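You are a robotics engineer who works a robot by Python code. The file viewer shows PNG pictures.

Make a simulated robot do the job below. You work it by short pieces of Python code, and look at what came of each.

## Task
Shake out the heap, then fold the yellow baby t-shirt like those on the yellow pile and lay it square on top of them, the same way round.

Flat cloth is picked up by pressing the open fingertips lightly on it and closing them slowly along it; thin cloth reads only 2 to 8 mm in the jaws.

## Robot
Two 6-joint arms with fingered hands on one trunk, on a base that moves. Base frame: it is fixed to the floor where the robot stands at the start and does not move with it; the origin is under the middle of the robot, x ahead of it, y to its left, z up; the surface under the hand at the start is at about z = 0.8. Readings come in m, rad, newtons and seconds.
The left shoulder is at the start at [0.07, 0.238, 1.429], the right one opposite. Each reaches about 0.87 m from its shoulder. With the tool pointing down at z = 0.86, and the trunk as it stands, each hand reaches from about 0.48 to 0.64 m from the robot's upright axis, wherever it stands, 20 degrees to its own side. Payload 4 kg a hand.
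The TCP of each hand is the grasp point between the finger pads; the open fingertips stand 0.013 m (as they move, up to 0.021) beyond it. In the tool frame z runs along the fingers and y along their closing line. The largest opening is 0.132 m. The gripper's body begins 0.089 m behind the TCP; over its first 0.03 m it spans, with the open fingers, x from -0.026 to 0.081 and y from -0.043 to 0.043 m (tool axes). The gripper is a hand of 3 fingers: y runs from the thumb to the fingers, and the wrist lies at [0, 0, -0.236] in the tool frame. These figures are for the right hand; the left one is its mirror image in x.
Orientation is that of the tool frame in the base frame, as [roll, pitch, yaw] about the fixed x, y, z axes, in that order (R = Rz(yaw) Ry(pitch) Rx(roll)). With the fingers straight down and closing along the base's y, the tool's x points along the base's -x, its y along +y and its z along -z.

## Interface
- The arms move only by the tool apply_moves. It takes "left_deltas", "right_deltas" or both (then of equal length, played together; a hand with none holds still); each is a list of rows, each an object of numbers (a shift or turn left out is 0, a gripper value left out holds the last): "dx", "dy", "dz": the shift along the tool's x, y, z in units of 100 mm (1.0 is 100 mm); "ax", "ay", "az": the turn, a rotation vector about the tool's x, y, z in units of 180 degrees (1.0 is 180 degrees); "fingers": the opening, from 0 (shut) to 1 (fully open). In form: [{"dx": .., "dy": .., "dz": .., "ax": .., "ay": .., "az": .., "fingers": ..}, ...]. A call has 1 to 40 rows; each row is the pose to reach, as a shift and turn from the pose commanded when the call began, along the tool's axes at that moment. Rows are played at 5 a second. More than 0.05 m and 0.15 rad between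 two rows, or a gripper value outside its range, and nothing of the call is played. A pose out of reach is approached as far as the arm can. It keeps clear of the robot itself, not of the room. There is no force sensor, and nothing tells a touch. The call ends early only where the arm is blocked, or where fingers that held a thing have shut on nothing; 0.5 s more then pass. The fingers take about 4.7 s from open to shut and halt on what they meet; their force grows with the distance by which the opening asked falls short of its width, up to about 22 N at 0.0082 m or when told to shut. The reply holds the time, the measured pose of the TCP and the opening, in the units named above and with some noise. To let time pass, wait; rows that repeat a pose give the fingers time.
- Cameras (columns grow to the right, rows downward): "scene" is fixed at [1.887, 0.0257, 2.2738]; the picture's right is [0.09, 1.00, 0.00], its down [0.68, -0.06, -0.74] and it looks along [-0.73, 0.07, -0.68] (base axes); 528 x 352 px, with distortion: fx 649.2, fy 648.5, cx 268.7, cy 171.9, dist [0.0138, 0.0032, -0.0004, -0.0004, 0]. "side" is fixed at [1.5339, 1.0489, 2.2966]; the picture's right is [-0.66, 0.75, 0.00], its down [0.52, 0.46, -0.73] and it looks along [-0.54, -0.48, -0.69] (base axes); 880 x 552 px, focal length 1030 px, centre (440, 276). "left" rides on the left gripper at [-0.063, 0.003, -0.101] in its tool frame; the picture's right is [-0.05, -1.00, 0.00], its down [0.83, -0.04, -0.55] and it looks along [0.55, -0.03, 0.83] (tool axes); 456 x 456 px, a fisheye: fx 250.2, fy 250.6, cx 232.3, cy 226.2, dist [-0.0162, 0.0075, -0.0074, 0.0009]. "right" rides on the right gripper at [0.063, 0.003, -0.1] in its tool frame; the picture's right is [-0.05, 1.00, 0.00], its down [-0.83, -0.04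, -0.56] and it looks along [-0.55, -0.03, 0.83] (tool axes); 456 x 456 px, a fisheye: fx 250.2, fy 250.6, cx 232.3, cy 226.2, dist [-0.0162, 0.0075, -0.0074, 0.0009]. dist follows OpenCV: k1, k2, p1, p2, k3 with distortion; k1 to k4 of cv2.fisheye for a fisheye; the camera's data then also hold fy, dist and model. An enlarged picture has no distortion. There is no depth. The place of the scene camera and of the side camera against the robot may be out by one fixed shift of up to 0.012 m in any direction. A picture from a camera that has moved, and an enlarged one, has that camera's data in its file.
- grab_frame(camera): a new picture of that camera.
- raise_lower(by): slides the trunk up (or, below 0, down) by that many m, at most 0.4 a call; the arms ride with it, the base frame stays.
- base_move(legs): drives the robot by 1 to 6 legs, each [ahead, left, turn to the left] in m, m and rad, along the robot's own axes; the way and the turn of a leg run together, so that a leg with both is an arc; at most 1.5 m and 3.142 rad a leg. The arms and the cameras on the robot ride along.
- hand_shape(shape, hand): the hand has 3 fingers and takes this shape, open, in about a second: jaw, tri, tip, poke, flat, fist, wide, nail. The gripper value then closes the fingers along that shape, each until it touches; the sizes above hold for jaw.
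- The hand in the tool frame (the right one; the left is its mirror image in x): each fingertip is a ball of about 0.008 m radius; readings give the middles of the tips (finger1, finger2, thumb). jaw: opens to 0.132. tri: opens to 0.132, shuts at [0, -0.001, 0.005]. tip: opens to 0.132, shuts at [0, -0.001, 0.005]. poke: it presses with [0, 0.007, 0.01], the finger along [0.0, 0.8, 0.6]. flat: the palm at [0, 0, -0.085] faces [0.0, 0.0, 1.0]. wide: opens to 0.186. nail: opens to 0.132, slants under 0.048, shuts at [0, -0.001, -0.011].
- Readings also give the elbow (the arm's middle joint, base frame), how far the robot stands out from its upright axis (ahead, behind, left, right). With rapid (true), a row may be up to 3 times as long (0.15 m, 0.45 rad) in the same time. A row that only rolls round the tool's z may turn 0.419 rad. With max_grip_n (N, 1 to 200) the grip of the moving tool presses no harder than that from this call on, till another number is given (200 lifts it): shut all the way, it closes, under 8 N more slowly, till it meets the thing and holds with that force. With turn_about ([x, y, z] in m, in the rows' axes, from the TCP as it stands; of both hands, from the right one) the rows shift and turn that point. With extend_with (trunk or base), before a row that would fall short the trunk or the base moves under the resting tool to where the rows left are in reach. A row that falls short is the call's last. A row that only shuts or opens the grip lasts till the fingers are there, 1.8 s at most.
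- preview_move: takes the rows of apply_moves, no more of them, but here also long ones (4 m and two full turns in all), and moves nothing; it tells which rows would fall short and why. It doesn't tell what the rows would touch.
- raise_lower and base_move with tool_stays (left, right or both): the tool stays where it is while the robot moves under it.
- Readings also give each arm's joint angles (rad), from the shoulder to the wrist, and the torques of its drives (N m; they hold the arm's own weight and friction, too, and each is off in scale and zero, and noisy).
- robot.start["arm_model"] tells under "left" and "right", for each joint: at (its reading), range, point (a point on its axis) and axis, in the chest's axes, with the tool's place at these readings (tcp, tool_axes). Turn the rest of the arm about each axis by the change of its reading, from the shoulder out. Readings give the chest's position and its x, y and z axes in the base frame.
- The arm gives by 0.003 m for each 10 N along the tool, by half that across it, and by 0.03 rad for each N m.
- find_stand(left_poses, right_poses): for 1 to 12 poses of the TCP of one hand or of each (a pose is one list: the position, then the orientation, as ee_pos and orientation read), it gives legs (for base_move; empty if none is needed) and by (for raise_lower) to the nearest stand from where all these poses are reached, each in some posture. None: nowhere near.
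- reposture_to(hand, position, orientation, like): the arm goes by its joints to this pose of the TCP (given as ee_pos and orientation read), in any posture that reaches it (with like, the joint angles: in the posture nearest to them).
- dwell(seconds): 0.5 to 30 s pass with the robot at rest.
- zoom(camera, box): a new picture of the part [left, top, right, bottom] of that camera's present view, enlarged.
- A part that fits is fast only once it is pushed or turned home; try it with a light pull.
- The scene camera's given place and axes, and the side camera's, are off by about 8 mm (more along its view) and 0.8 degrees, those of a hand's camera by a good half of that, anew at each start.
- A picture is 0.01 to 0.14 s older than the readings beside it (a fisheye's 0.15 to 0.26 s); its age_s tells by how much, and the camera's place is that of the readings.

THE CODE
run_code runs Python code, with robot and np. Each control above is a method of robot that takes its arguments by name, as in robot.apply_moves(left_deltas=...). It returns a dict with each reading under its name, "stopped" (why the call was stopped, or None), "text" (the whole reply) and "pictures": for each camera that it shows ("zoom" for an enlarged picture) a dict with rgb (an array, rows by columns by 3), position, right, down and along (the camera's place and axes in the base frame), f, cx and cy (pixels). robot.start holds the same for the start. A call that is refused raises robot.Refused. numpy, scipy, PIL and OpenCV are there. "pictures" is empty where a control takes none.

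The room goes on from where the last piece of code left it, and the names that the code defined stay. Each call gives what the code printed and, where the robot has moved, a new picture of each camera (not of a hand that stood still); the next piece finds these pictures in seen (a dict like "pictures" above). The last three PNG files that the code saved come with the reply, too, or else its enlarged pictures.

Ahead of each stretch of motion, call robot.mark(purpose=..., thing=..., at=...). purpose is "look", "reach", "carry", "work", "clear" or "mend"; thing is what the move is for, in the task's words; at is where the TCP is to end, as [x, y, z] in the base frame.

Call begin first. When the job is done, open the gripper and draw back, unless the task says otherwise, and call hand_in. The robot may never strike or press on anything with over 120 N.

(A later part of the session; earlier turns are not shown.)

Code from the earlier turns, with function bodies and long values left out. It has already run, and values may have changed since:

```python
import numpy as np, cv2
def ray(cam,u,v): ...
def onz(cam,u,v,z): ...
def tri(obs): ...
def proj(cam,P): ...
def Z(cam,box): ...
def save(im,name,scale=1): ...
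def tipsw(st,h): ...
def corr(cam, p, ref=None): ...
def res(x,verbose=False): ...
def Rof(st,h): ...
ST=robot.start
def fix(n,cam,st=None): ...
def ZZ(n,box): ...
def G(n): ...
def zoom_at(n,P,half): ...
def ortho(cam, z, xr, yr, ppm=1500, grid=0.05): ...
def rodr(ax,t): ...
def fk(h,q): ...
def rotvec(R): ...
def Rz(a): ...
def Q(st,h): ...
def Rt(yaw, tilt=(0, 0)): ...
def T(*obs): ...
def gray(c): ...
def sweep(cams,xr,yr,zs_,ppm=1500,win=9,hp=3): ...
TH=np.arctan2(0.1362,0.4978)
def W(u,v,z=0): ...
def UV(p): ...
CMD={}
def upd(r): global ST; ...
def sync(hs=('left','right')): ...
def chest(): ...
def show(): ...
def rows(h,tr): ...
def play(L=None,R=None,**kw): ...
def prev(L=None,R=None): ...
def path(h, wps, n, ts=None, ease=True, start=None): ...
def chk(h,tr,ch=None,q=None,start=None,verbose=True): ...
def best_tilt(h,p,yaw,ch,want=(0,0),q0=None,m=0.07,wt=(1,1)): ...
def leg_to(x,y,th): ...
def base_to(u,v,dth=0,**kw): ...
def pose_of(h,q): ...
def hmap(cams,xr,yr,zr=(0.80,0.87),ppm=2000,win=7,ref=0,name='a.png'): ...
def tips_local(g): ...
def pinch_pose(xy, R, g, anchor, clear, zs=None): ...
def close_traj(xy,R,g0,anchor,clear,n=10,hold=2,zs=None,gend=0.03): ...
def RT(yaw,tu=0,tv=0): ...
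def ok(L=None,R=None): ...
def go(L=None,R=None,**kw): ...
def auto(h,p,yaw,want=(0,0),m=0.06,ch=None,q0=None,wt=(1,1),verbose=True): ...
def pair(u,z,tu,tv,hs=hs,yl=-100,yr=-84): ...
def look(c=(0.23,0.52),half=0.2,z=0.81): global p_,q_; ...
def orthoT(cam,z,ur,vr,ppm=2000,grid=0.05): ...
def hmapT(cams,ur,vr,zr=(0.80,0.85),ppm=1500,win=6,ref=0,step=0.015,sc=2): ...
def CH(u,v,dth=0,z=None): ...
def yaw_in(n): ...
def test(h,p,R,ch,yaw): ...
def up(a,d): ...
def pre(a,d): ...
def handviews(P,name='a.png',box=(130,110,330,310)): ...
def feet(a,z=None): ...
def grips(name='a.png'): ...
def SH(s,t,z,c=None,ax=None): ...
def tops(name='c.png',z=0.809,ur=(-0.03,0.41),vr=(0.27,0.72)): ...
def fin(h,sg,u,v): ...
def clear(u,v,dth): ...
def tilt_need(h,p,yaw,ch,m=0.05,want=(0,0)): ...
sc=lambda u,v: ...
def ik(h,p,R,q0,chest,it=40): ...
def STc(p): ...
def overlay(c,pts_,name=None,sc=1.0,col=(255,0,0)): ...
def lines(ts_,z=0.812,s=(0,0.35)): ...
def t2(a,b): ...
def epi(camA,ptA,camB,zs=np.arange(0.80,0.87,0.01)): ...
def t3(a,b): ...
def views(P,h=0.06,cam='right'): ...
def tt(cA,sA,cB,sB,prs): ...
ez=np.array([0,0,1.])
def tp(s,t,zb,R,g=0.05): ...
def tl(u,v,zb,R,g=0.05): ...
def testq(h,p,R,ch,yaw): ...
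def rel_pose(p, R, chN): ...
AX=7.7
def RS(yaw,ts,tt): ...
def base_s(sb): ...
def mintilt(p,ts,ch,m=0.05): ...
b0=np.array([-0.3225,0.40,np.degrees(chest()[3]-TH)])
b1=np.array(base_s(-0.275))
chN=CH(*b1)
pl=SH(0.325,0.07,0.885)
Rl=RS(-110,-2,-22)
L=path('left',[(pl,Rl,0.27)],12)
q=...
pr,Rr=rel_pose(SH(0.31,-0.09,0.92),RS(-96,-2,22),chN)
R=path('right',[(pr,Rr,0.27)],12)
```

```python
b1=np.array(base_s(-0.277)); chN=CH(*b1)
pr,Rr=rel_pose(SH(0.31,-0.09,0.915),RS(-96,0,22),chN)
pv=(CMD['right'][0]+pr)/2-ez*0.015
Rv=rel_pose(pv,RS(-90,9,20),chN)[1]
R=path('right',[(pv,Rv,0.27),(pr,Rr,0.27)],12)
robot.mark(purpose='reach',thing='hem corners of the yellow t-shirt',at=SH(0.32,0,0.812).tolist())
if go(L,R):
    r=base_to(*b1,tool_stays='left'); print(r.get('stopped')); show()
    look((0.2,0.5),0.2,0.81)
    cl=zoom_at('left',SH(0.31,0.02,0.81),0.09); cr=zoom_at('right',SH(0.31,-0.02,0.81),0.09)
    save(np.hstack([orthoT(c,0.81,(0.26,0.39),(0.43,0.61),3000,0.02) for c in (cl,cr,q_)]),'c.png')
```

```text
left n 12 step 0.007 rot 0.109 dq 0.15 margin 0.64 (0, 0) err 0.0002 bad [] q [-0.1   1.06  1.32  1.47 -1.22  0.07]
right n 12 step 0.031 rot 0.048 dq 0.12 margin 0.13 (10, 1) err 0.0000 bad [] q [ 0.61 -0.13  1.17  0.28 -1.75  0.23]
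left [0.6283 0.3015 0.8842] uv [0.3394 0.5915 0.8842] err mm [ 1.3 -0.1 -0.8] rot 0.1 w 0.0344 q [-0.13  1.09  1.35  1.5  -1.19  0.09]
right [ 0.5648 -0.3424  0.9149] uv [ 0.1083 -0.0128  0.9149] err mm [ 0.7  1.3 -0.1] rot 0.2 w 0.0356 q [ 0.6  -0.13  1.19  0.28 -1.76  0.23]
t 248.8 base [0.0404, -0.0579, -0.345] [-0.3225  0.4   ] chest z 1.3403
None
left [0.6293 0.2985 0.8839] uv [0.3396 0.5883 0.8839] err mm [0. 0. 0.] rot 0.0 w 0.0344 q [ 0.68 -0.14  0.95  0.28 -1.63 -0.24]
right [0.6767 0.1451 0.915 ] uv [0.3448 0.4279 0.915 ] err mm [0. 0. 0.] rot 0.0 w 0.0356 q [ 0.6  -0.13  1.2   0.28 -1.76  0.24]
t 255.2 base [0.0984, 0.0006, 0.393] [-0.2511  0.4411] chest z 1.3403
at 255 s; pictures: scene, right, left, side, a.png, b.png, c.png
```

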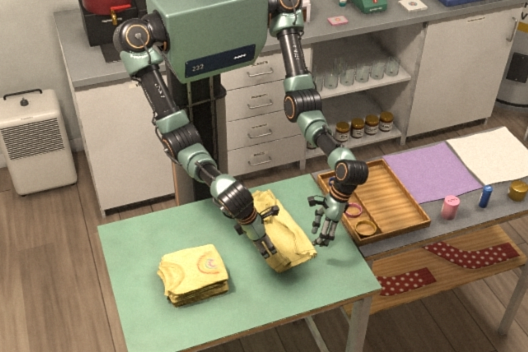

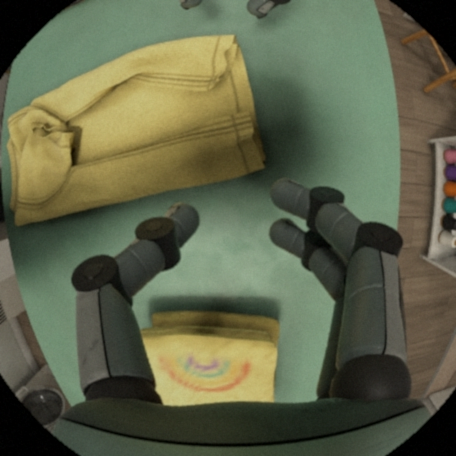

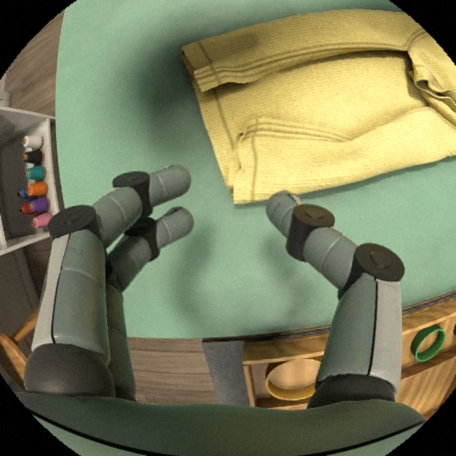

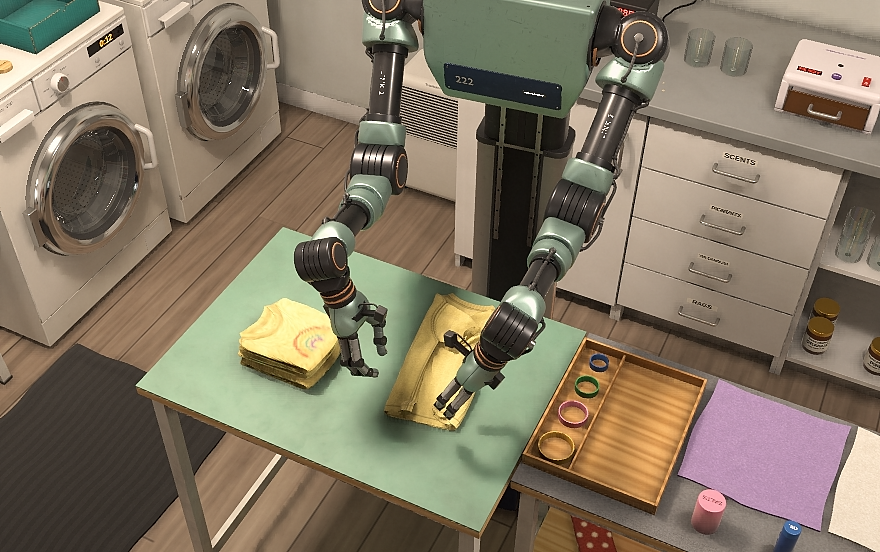

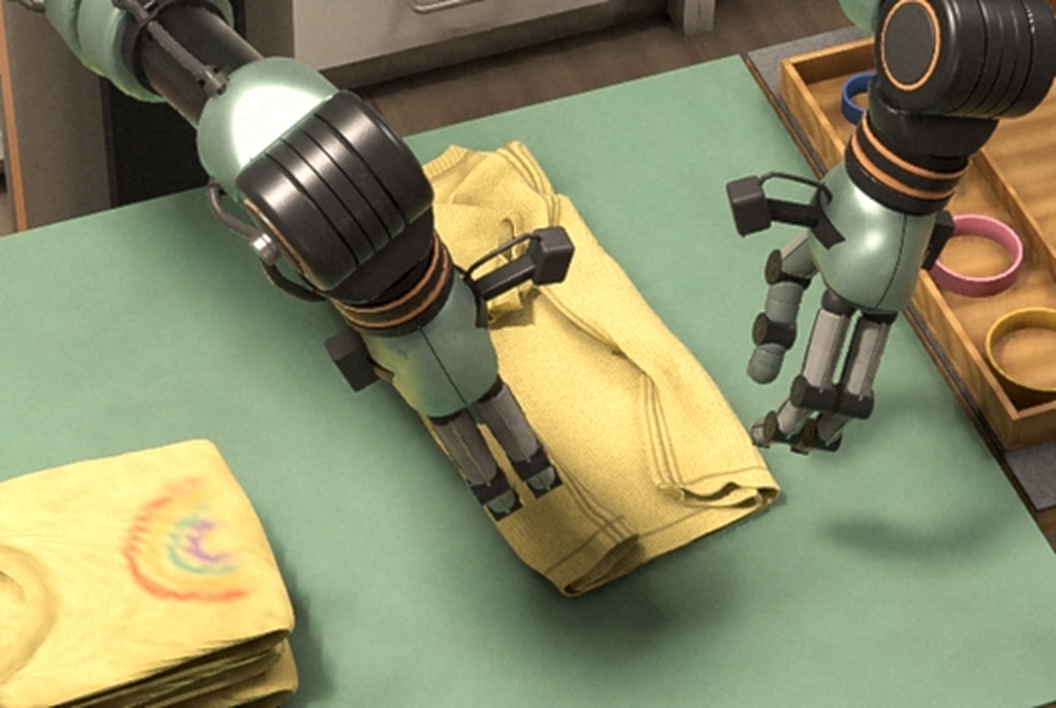

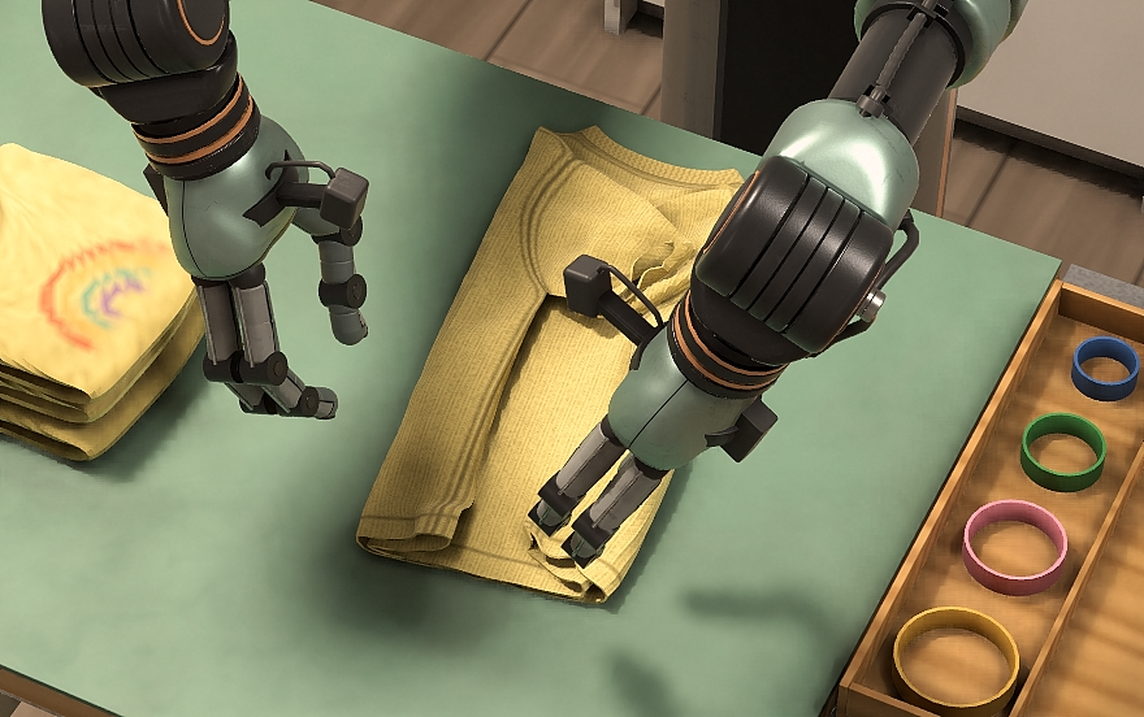

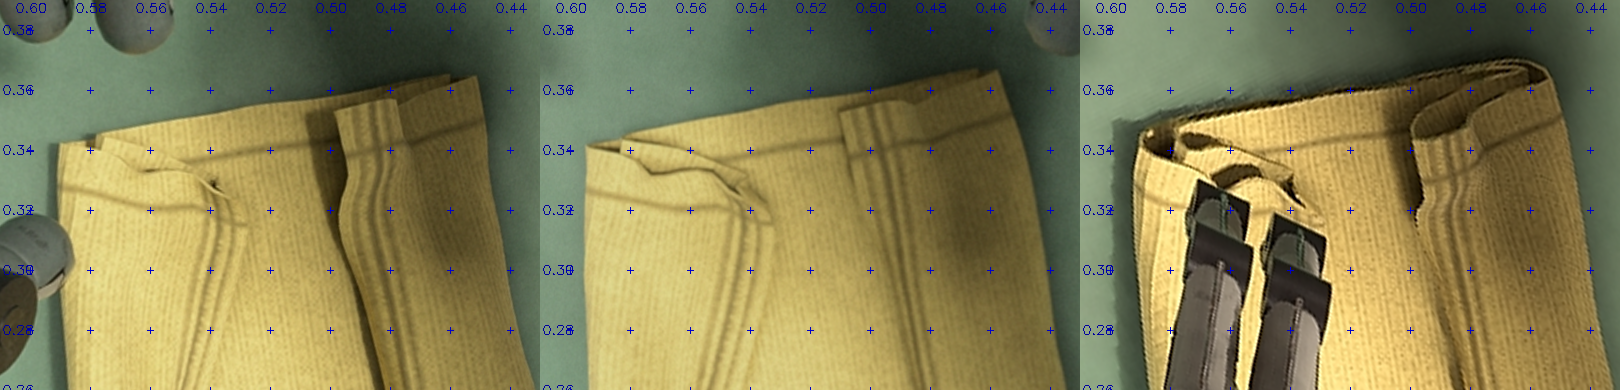

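```python
g0=0.26
RL=RS(-90,-3,-21); RR=RS(-90,-3,21)
xl=SH(0.296,0.051,0)[:2]; xr=SH(0.299,-0.051,0)[:2]
aL=pinch_pose(xl,RL,g0,'t',-0.005); aR=pinch_pose(xr,RR,g0,'t',-0.005)
print(np.round([STc(aL[0]+RL@x) for x in tips_local(g0)],4)); print(np.round([STc(aR[0]+RR@x) for x in tips_local(g0)],4))
L=path('left',[(aL[0]+ez*0.03,RL,g0),aL],10,ts=[0.62,1]); R=path('right',[(aR[0]+ez*0.03,RR,g0),aR],10,ts=[0.62,1])
cL=close_traj(xl,RL,g0,'t',-0.005,n=11); cR=close_traj(xr,RR,g0,'t',-0.005,n=11)
if ok(L+cL,R+cR):
    go(L,R)
    a_=zoom_at('side',SH(0.32,0,0.82),0.08); b_=zoom_at('scene',SH(0.32,0,0.82),0.08); save(a_['rgb'],'a.png',1.3); save(b_['rgb'],'b.png',2)
    save(np.hstack([G('left')['rgb'][100:356,100:356],G('right')['rgb'][100:356,100:356]]),'c.png',3)
```

```text
[[0.3471 0.0614 0.8065]
 [0.3473 0.039  0.8151]
 [0.296  0.051  0.8142]]
[[ 0.3503 -0.039   0.8151]
 [ 0.3501 -0.0614  0.8065]
 [ 0.299  -0.051   0.8142]]
left n 23 step 0.009 rot 0.073 dq 0.07 margin 0.11 (19, 1) err 0.0001 bad [] q [ 0.68 -0.16  0.73  0.25 -1.43  0.07]
right n 23 step 0.016 rot 0.023 dq 0.11 margin 0.11 (2, 1) err 0.0001 bad [] q [ 0.73 -0.18  0.64  0.24 -1.39  0.07]
left n 10 step 0.009 rot 0.073 dq 0.07 margin 0.12 (4, 1) err 0.0001 bad [] q [ 0.78 -0.15  0.55  0.27 -1.36  0.06]
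right n 10 step 0.016 rot 0.023 dq 0.11 margin 0.11 (2, 1) err 0.0001 bad [] q [ 0.86 -0.18  0.39  0.27 -1.28  0.05]
left [0.633  0.2846 0.8197] uv [0.3395 0.574  0.8197] err mm [1.5 0.4 3. ] rot 0.4 w 0.0336 q [ 0.76 -0.16  0.61  0.26 -1.38  0.07]
right [0.677  0.1901 0.8195] uv [0.357  0.4712 0.8195] err mm [1.9 0.9 2.8] rot 0.7 w 0.0356 q [ 0.82 -0.18  0.5   0.26 -1.33  0.06]
t 257.6 base [0.0984, 0.0005, 0.393] [-0.2511  0.441 ] chest z 1.3405
at 258 s; pictures: scene, right, left, side, a.png, b.png, c.png
```

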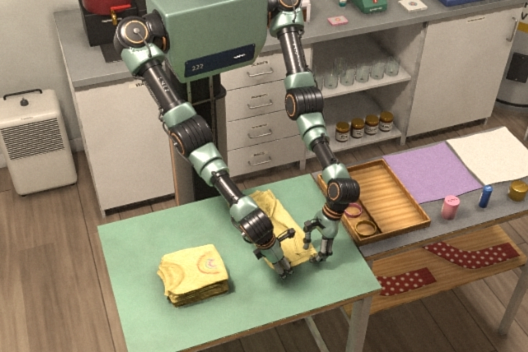

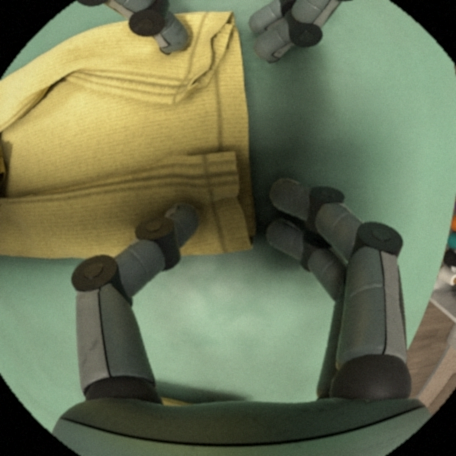

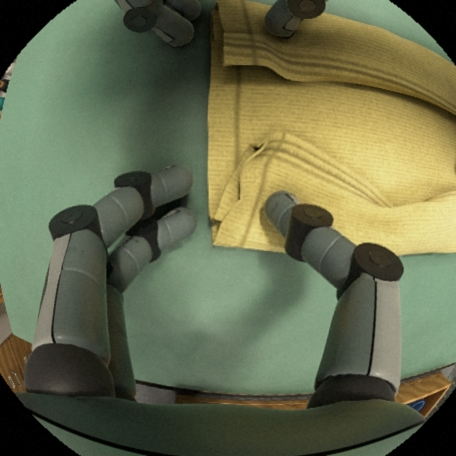

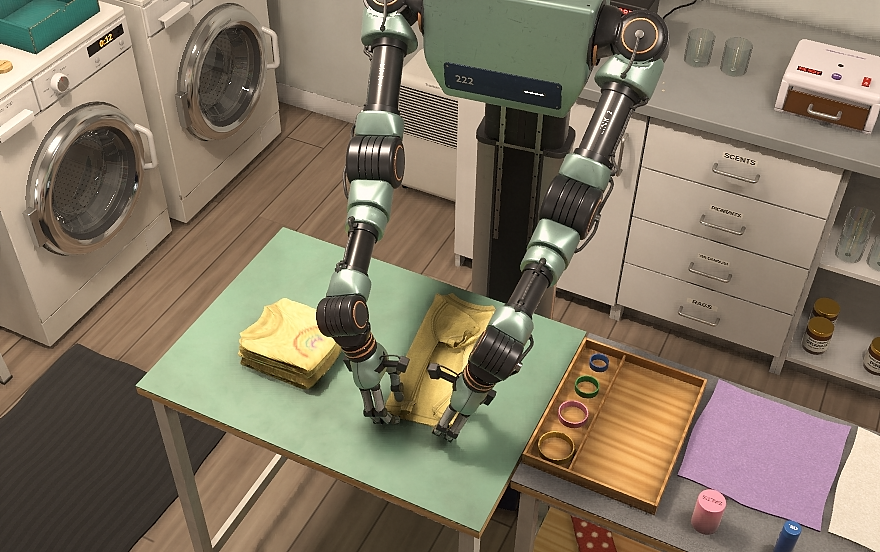

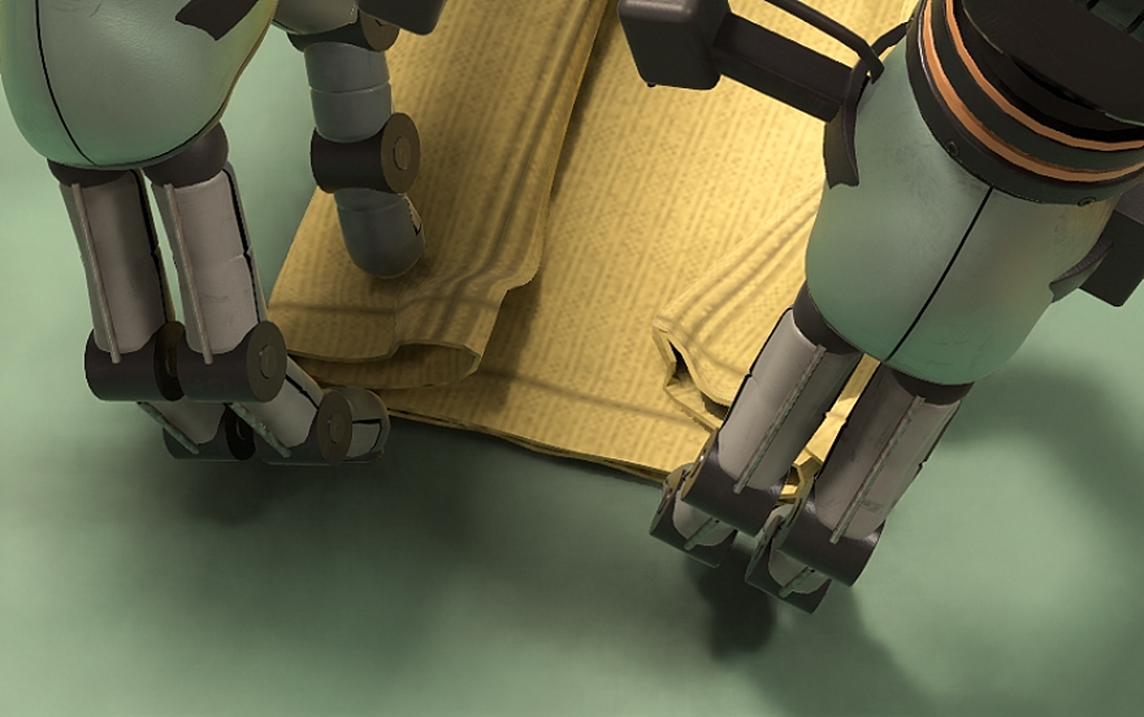

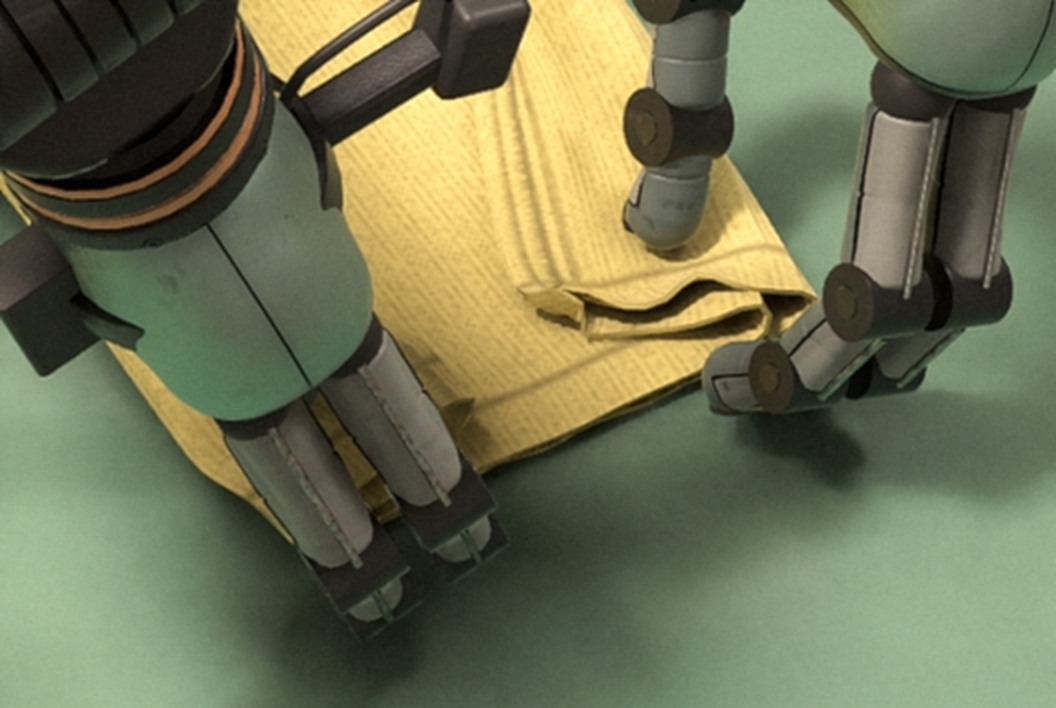

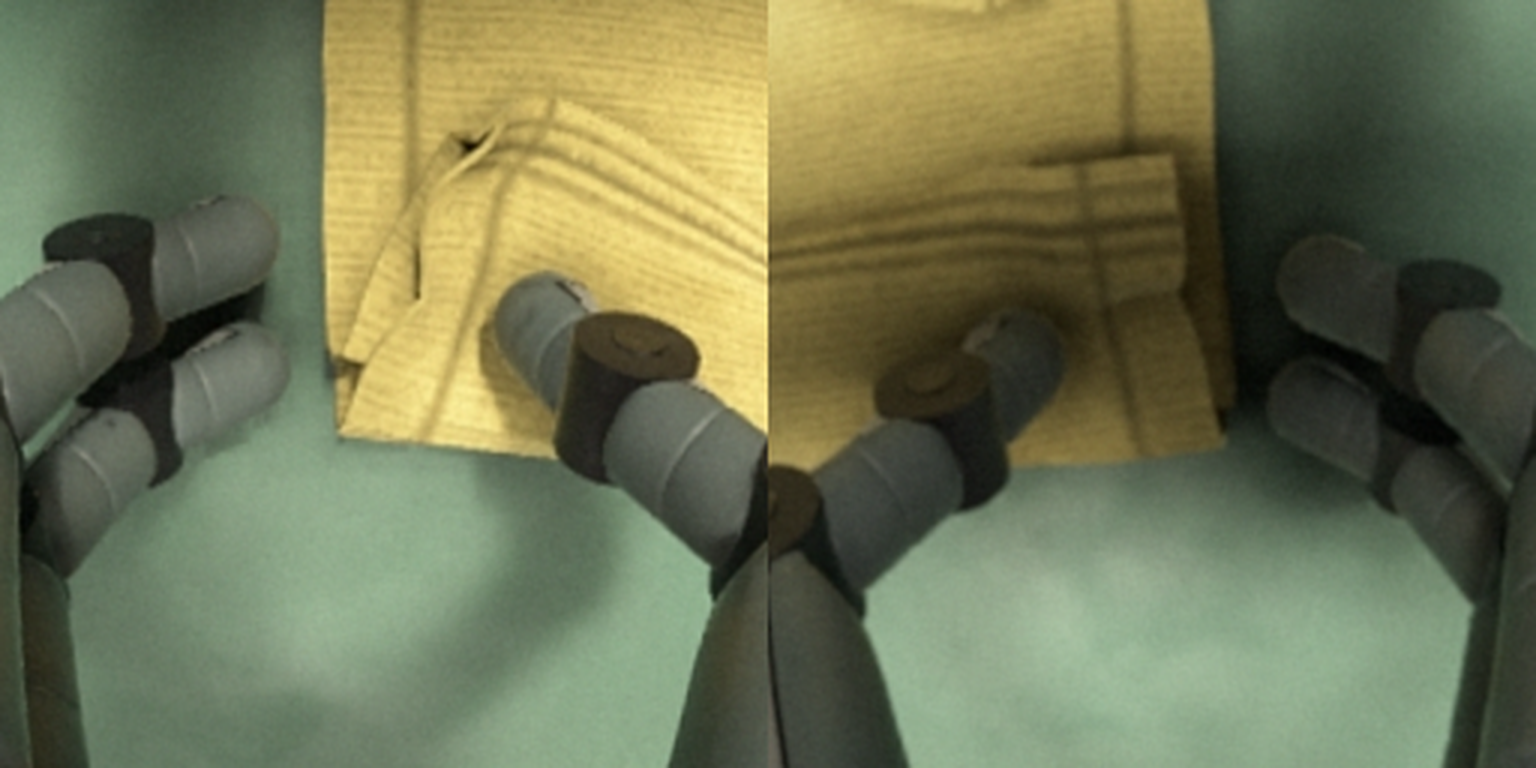

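```python
show()
for h in ('left','right'): print(h,np.round([STc(x) for x in tipsw(ST,h)],4).tolist())
def closing(h,xy,sg,n=12):
    out=[]
    for i,g in enumerate(np.r_[g0,np.linspace(g0,0,n)[1:]]):
        k=min(1,(i+1)/2); Ri=RS(-90,-3+3*k,sg*(21-3*k))
        out.append((pinch_pose(xy,Ri,max(g,0.03),'t',-0.005)[0],Ri,g))
    return out+[out[-1]]*2
cL=closing('left',xl,-1); cR=closing('right',xr,1)
print(np.round([STc(cL[2][0]+cL[2][1]@x) for x in tips_local(cL[2][2])],4))
print(ok(cL,cR))
```

```text
left [0.633  0.2846 0.8197] uv [0.3395 0.574  0.8197] err mm [1.5 0.4 3. ] rot 0.4 w 0.0336 q [ 0.76 -0.16  0.61  0.26 -1.38  0.07]
right [0.677  0.1901 0.8195] uv [0.357  0.4712 0.8195] err mm [1.9 0.9 2.8] rot 0.7 w 0.0356 q [ 0.82 -0.18  0.5   0.26 -1.33  0.06]
t 257.6 base [0.0984, 0.0005, 0.393] [-0.2511  0.441 ] chest z 1.3405
left [[0.3482, 0.0388, 0.8171], [0.3481, 0.0609, 0.8099], [0.2975, 0.0506, 0.8178]]
right [[0.3528, -0.0393, 0.818], [0.352, -0.0615, 0.8104], [0.3006, -0.0515, 0.8168]]
[[0.3411 0.0622 0.8065]
 [0.3411 0.0393 0.8139]
 [0.296  0.051  0.811 ]]
left n 14 step 0.002 rot 0.037 dq 0.08 margin 0.07 (10, 1) err 0.0002 bad [] q [ 0.62 -0.19  0.82  0.16 -1.42  0.1 ]
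right n 14 step 0.002 rot 0.037 dq 0.11 margin 0.07 (10, 1) err 0.0000 bad [] q [ 0.67 -0.21  0.74  0.15 -1.39  0.1 ]
True
at 258 s; pictures: scene, side
```

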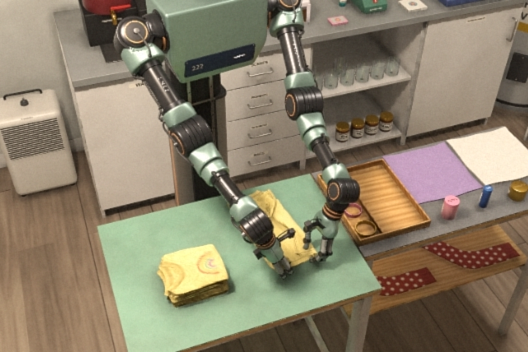

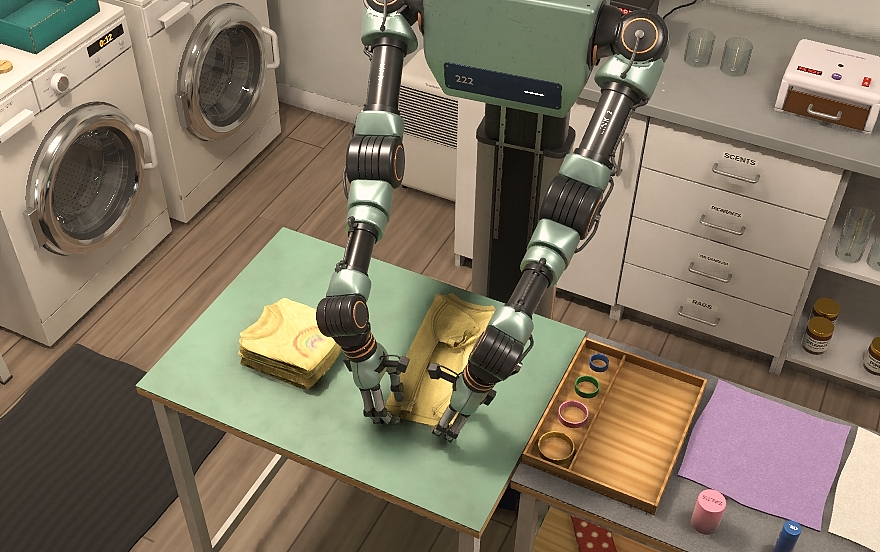

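```python
go(cL,cR)
a_=zoom_at('side',SH(0.31,0,0.82),0.08); b_=zoom_at('scene',SH(0.31,0,0.82),0.08); save(a_['rgb'],'a.png',1.3); save(b_['rgb'],'b.png',2)
save(np.hstack([G('left')['rgb'][0:356,100:356],G('right')['rgb'][0:356,100:356]]),'c.png',2.8)
```

```text
left n 14 step 0.002 rot 0.037 dq 0.08 margin 0.07 (10, 1) err 0.0002 bad [] q [ 0.62 -0.19  0.82  0.16 -1.42  0.1 ]
right n 14 step 0.002 rot 0.037 dq 0.11 margin 0.07 (10, 1) err 0.0000 bad [] q [ 0.67 -0.21  0.74  0.15 -1.39  0.1 ]
left [0.6178 0.2775 0.8166] uv [0.323  0.5711 0.8166] err mm [ 0.5 -0.7  1.6] rot 0.3 w 0.0036 q [ 0.6  -0.2   0.88  0.15 -1.44  0.1 ]
right [0.6619 0.183  0.8163] uv [0.3406 0.4683 0.8163] err mm [ 0.9 -0.1  1.3] rot 0.2 w 0.004 q [ 0.64 -0.21  0.81  0.14 -1.42  0.1 ]
t 261.2 base [0.0984, 0.0005, 0.393] [-0.2511  0.441 ] chest z 1.3403
at 261 s; pictures: scene, right, left, side, a.png, b.png, c.png
```

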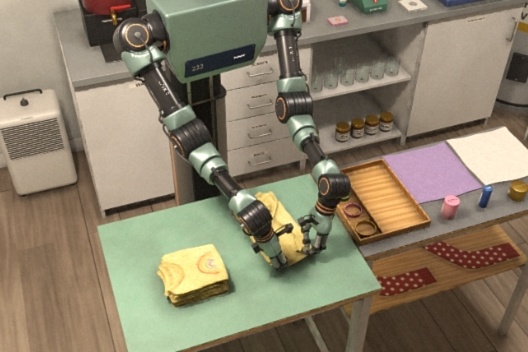

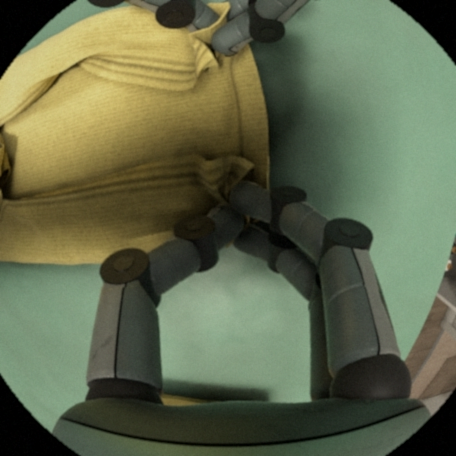

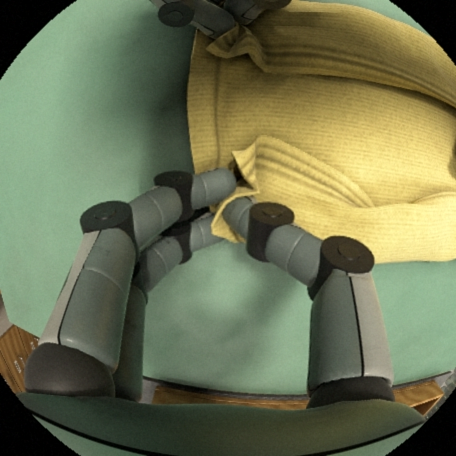

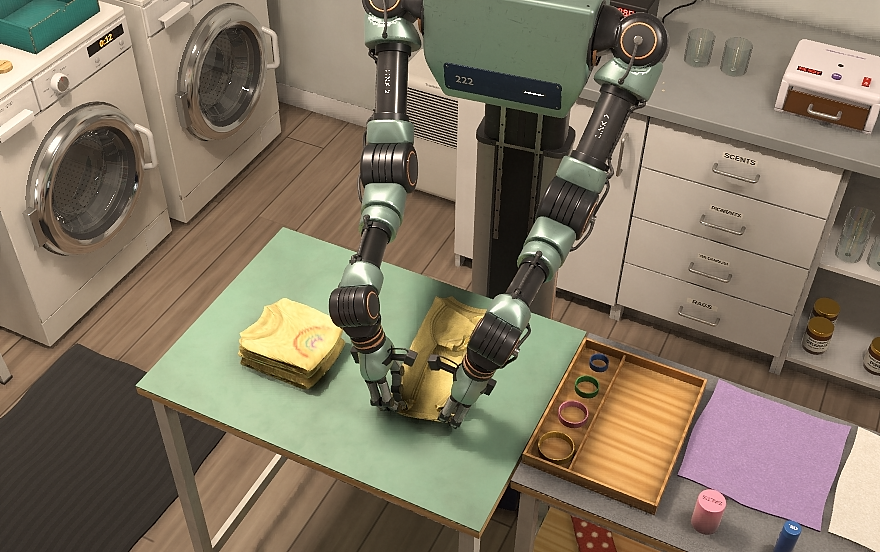

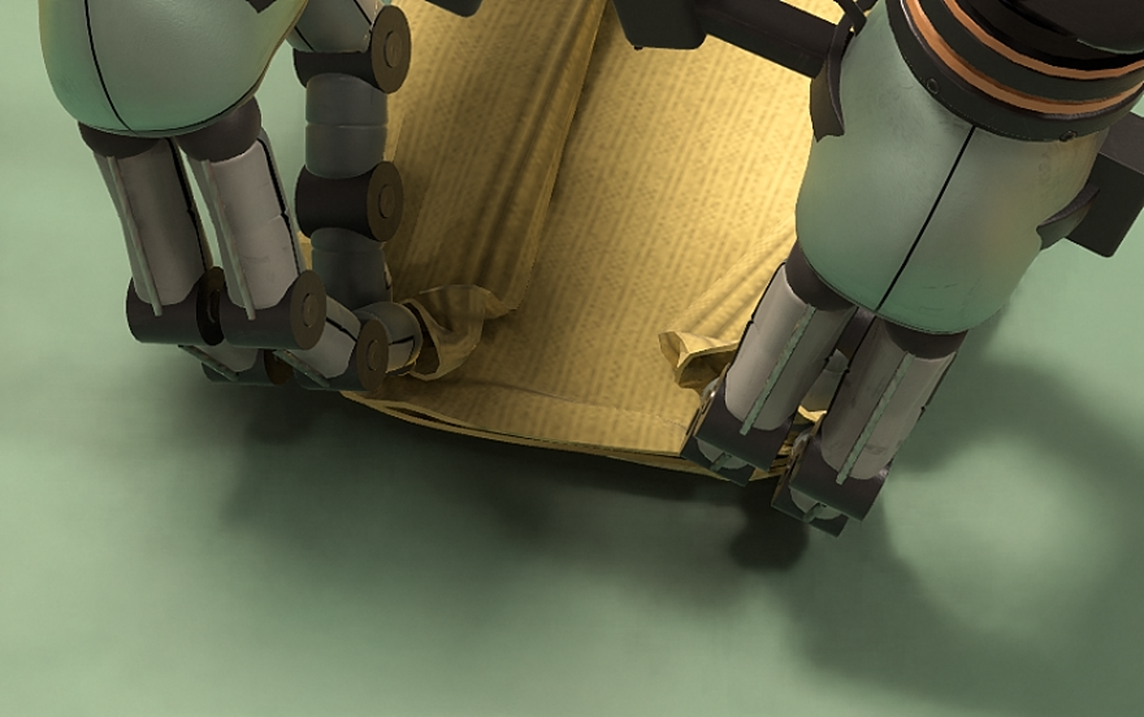

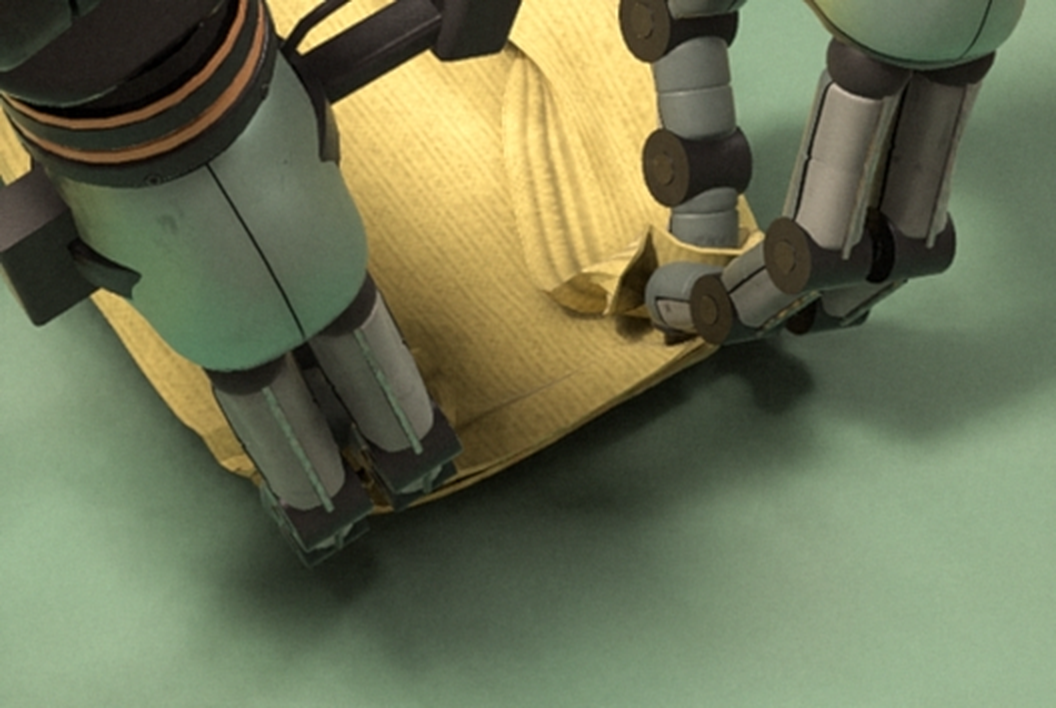

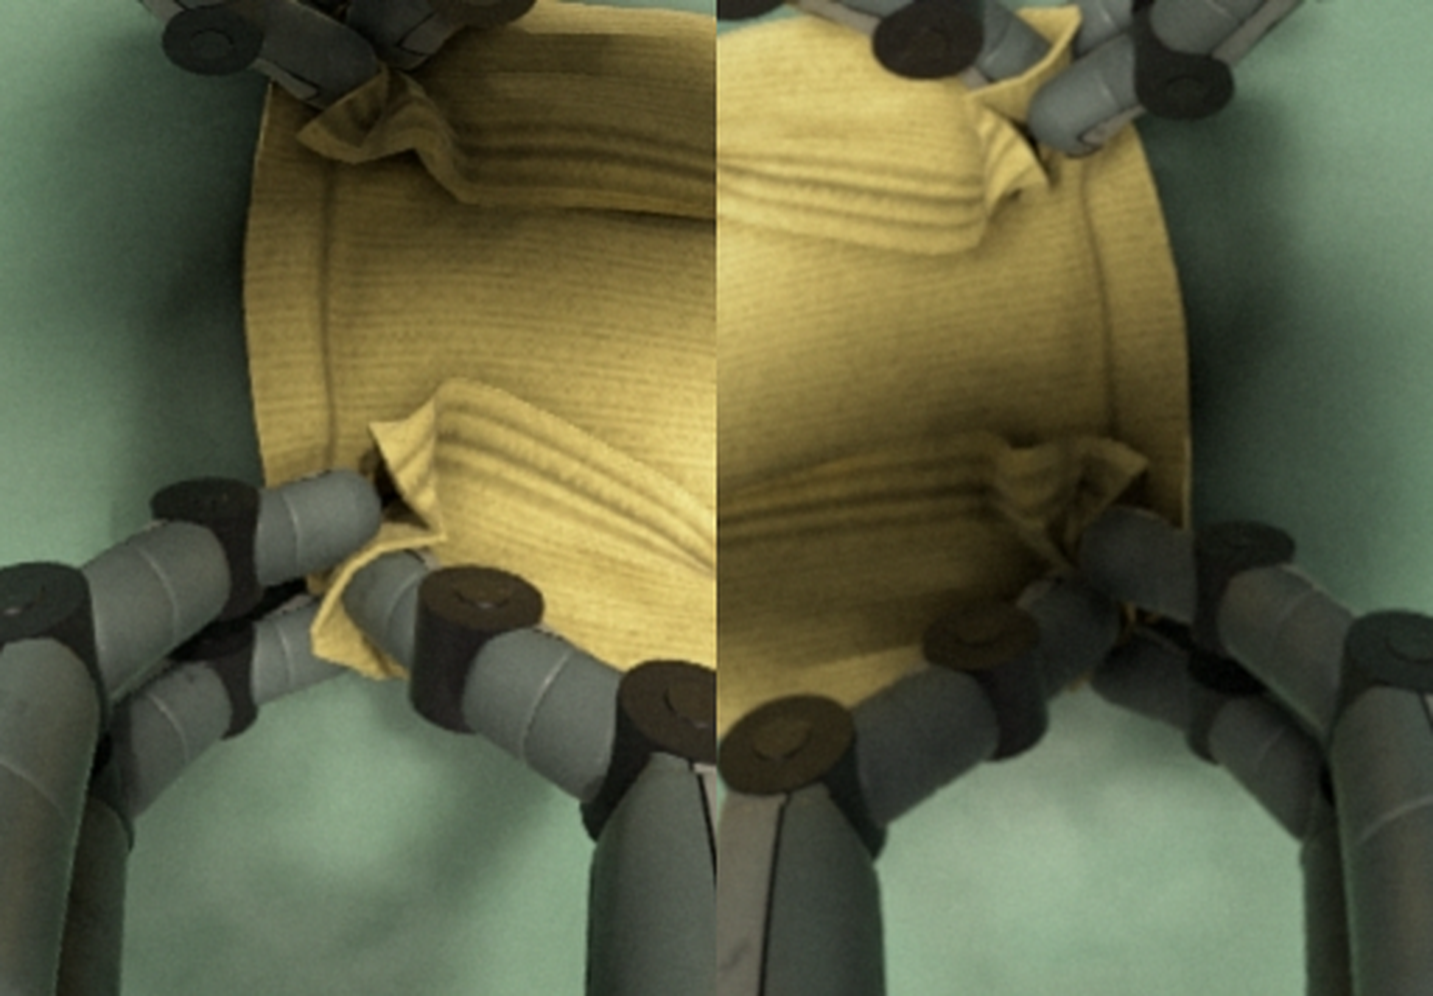

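```python
print(STc(CMD['left'][0]),STc(CMD['right'][0]))
def both(wps,n,ts=None,ease=True):
    L=path('left',[(SH(s,t,z),RS(-90,a,-b),g) for s,t,z,a,b,g in wps],n,ts=ts,ease=ease)
    R=path('right',[(SH(s+dsR,-t,z),RS(-90,a,b),g) for s,t,z,a,b,g in wps],n,ts=ts,ease=ease)
    return L,R
dsR=0.002
L,R=both([(0.298,0.052,0.852,0,21,None),(0.272,0.053,0.892,2,26,None),(0.245,0.053,0.915,4,33,None)],11)
robot.mark(purpose='work',thing='lower half of the yellow t-shirt',at=SH(0.036,0,0.845).tolist())
go(L,R)
look((0.22,0.5),0.2,0.83)
save(np.hstack([G('left')['rgb'],G('right')['rgb']]),'c.png',1.7)
```

```text
[0.307  0.0523 0.815 ] [ 0.31   -0.0523  0.815 ]
left n 11 step 0.018 rot 0.040 dq 0.11 margin 0.02 (6, 1) err 0.0002 bad [] q [ 0.31 -0.14  1.55  0.45 -1.75  0.15]
right n 11 step 0.018 rot 0.040 dq 0.12 margin -0.00 (8, 1) err 0.0002 bad [6, 7, 8, 9] q [ 0.33 -0.18  1.52  0.41 -1.74  0.14]
left [0.5594 0.254  0.9151] uv [0.2604 0.5639 0.9151] err mm [-0.6 -0.7  0.1] rot 0.4 w 0.0016 q [ 0.31 -0.15  1.57  0.44 -1.76  0.15]
right [0.6033 0.1578 0.9152] uv [0.2774 0.4595 0.9152] err mm [ 0.  -0.1  0.2] rot 0.2 w 0.0008 q [ 0.32 -0.17  1.54  0.41 -1.75  0.14]
t 263.9 base [0.0984, 0.0005, 0.393] [-0.2511  0.441 ] chest z 1.3403
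at 264 s; pictures: scene, right, left, side, a.png, b.png, c.png
```

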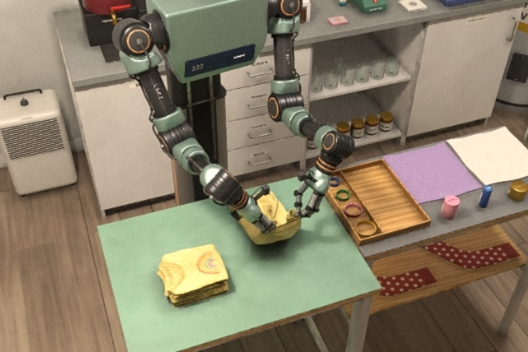

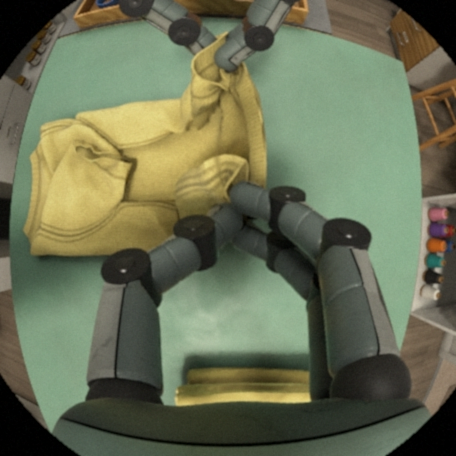

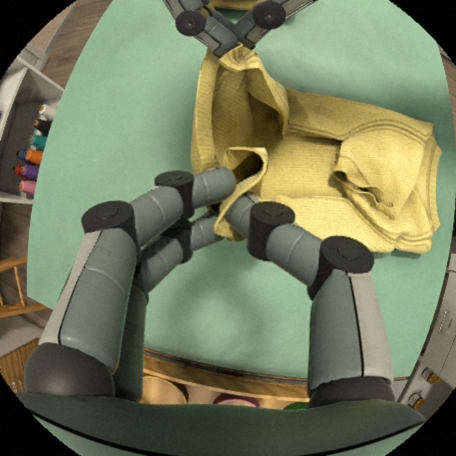

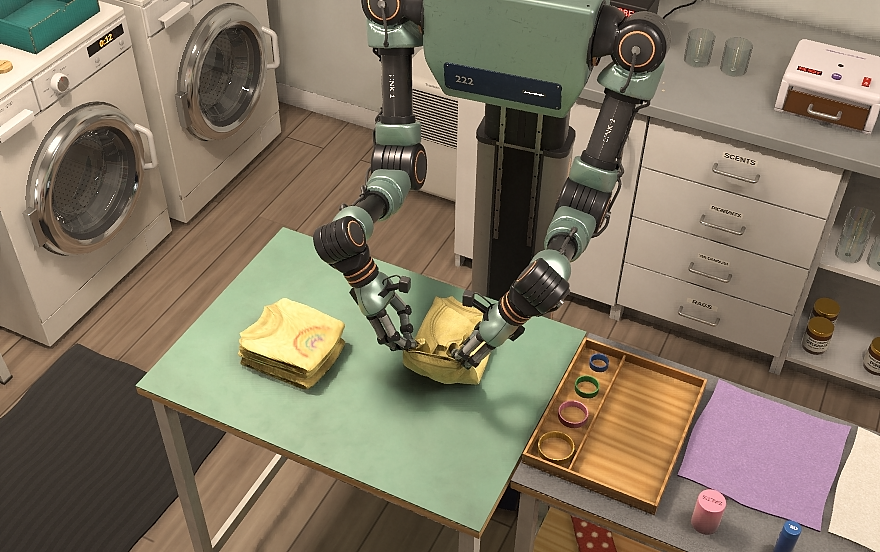

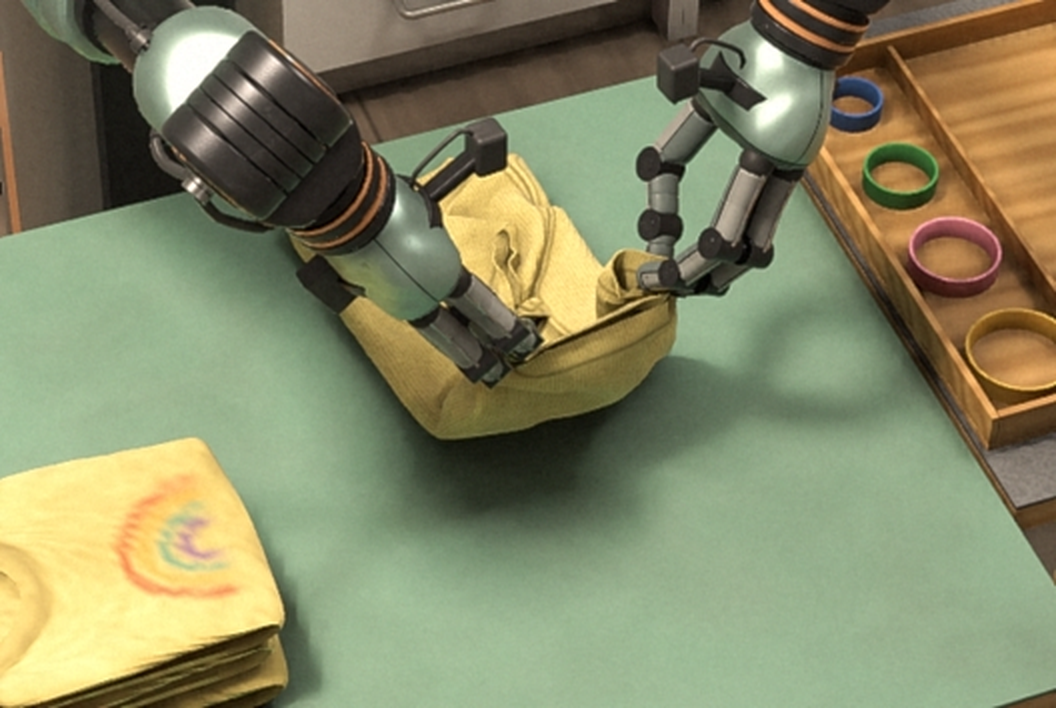

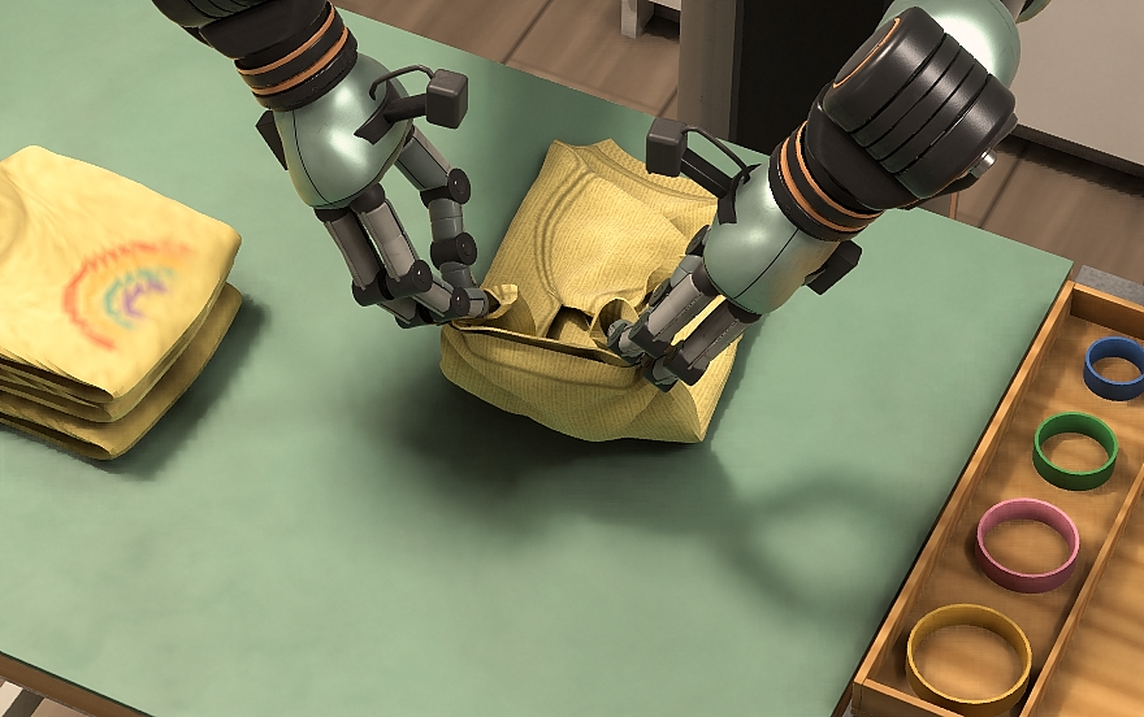

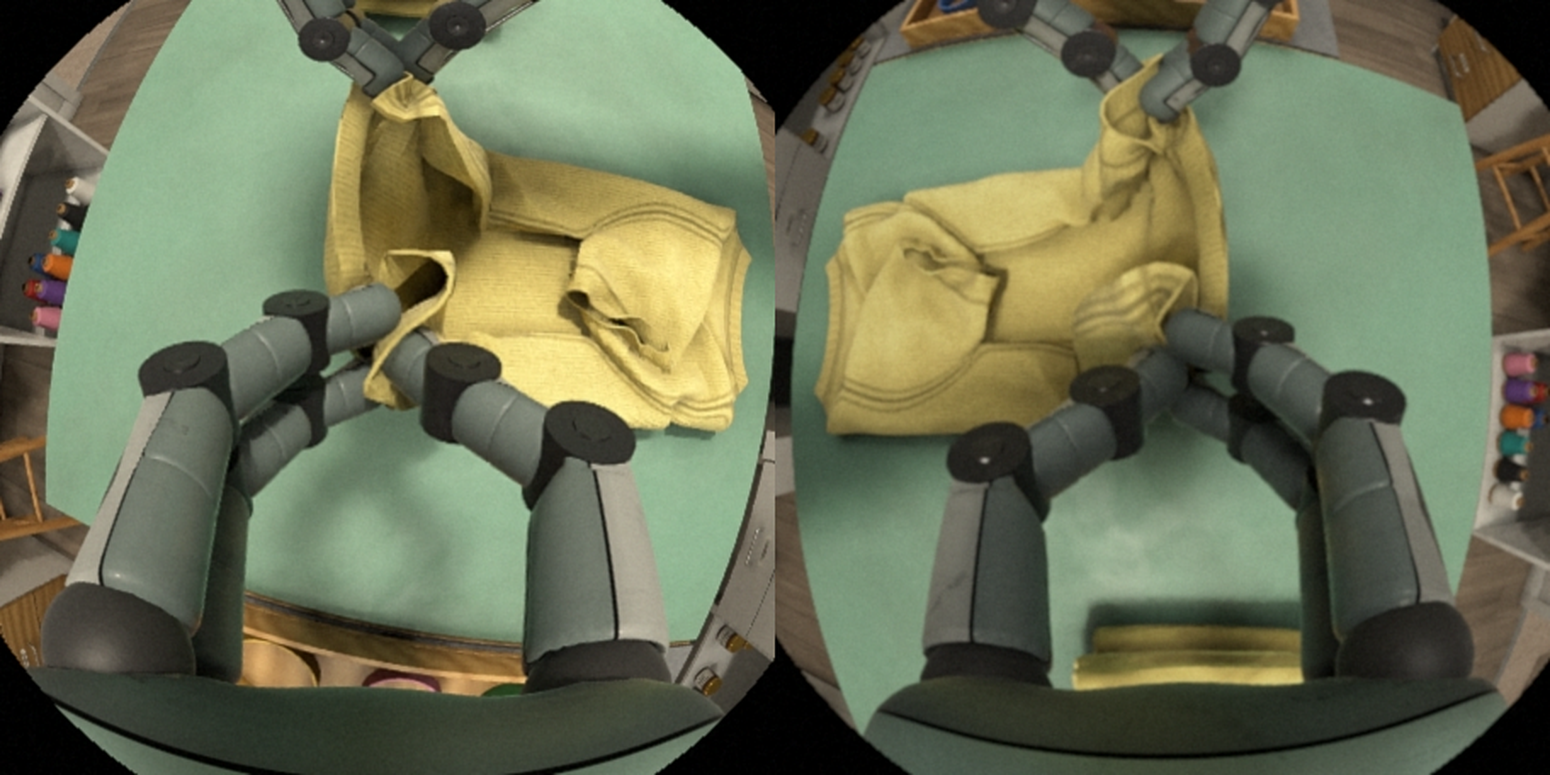

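```python
r=base_to(*base_s(-0.277-0.135)); print(r.get('stopped')); show()
print(STc(CMD['left'][0]),STc(CMD['right'][0]))
look((0.15,0.5),0.2,0.83)
save(np.hstack([G('left')['rgb'],G('right')['rgb']]),'c.png',1.7)
```

```text
None
left [0.4324 0.2055 0.9155] uv [0.1251 0.5506 0.9155] err mm [0. 0. 0.] rot 0.0 w 0.0016 q [ 0.3  -0.15  1.57  0.44 -1.75  0.16]
right [0.4765 0.1092 0.9154] uv [0.1423 0.4461 0.9154] err mm [0. 0. 0.] rot 0.0 w 0.0008 q [ 0.32 -0.17  1.54  0.41 -1.75  0.14]
t 265.8 base [-0.023, -0.0562, 0.405] [-0.3832  0.4184] chest z 1.3403
[0.1083 0.0576 0.9155] [ 0.1113 -0.0483  0.9154]
at 266 s; pictures: scene, right, left, side, a.png, b.png, c.png
```

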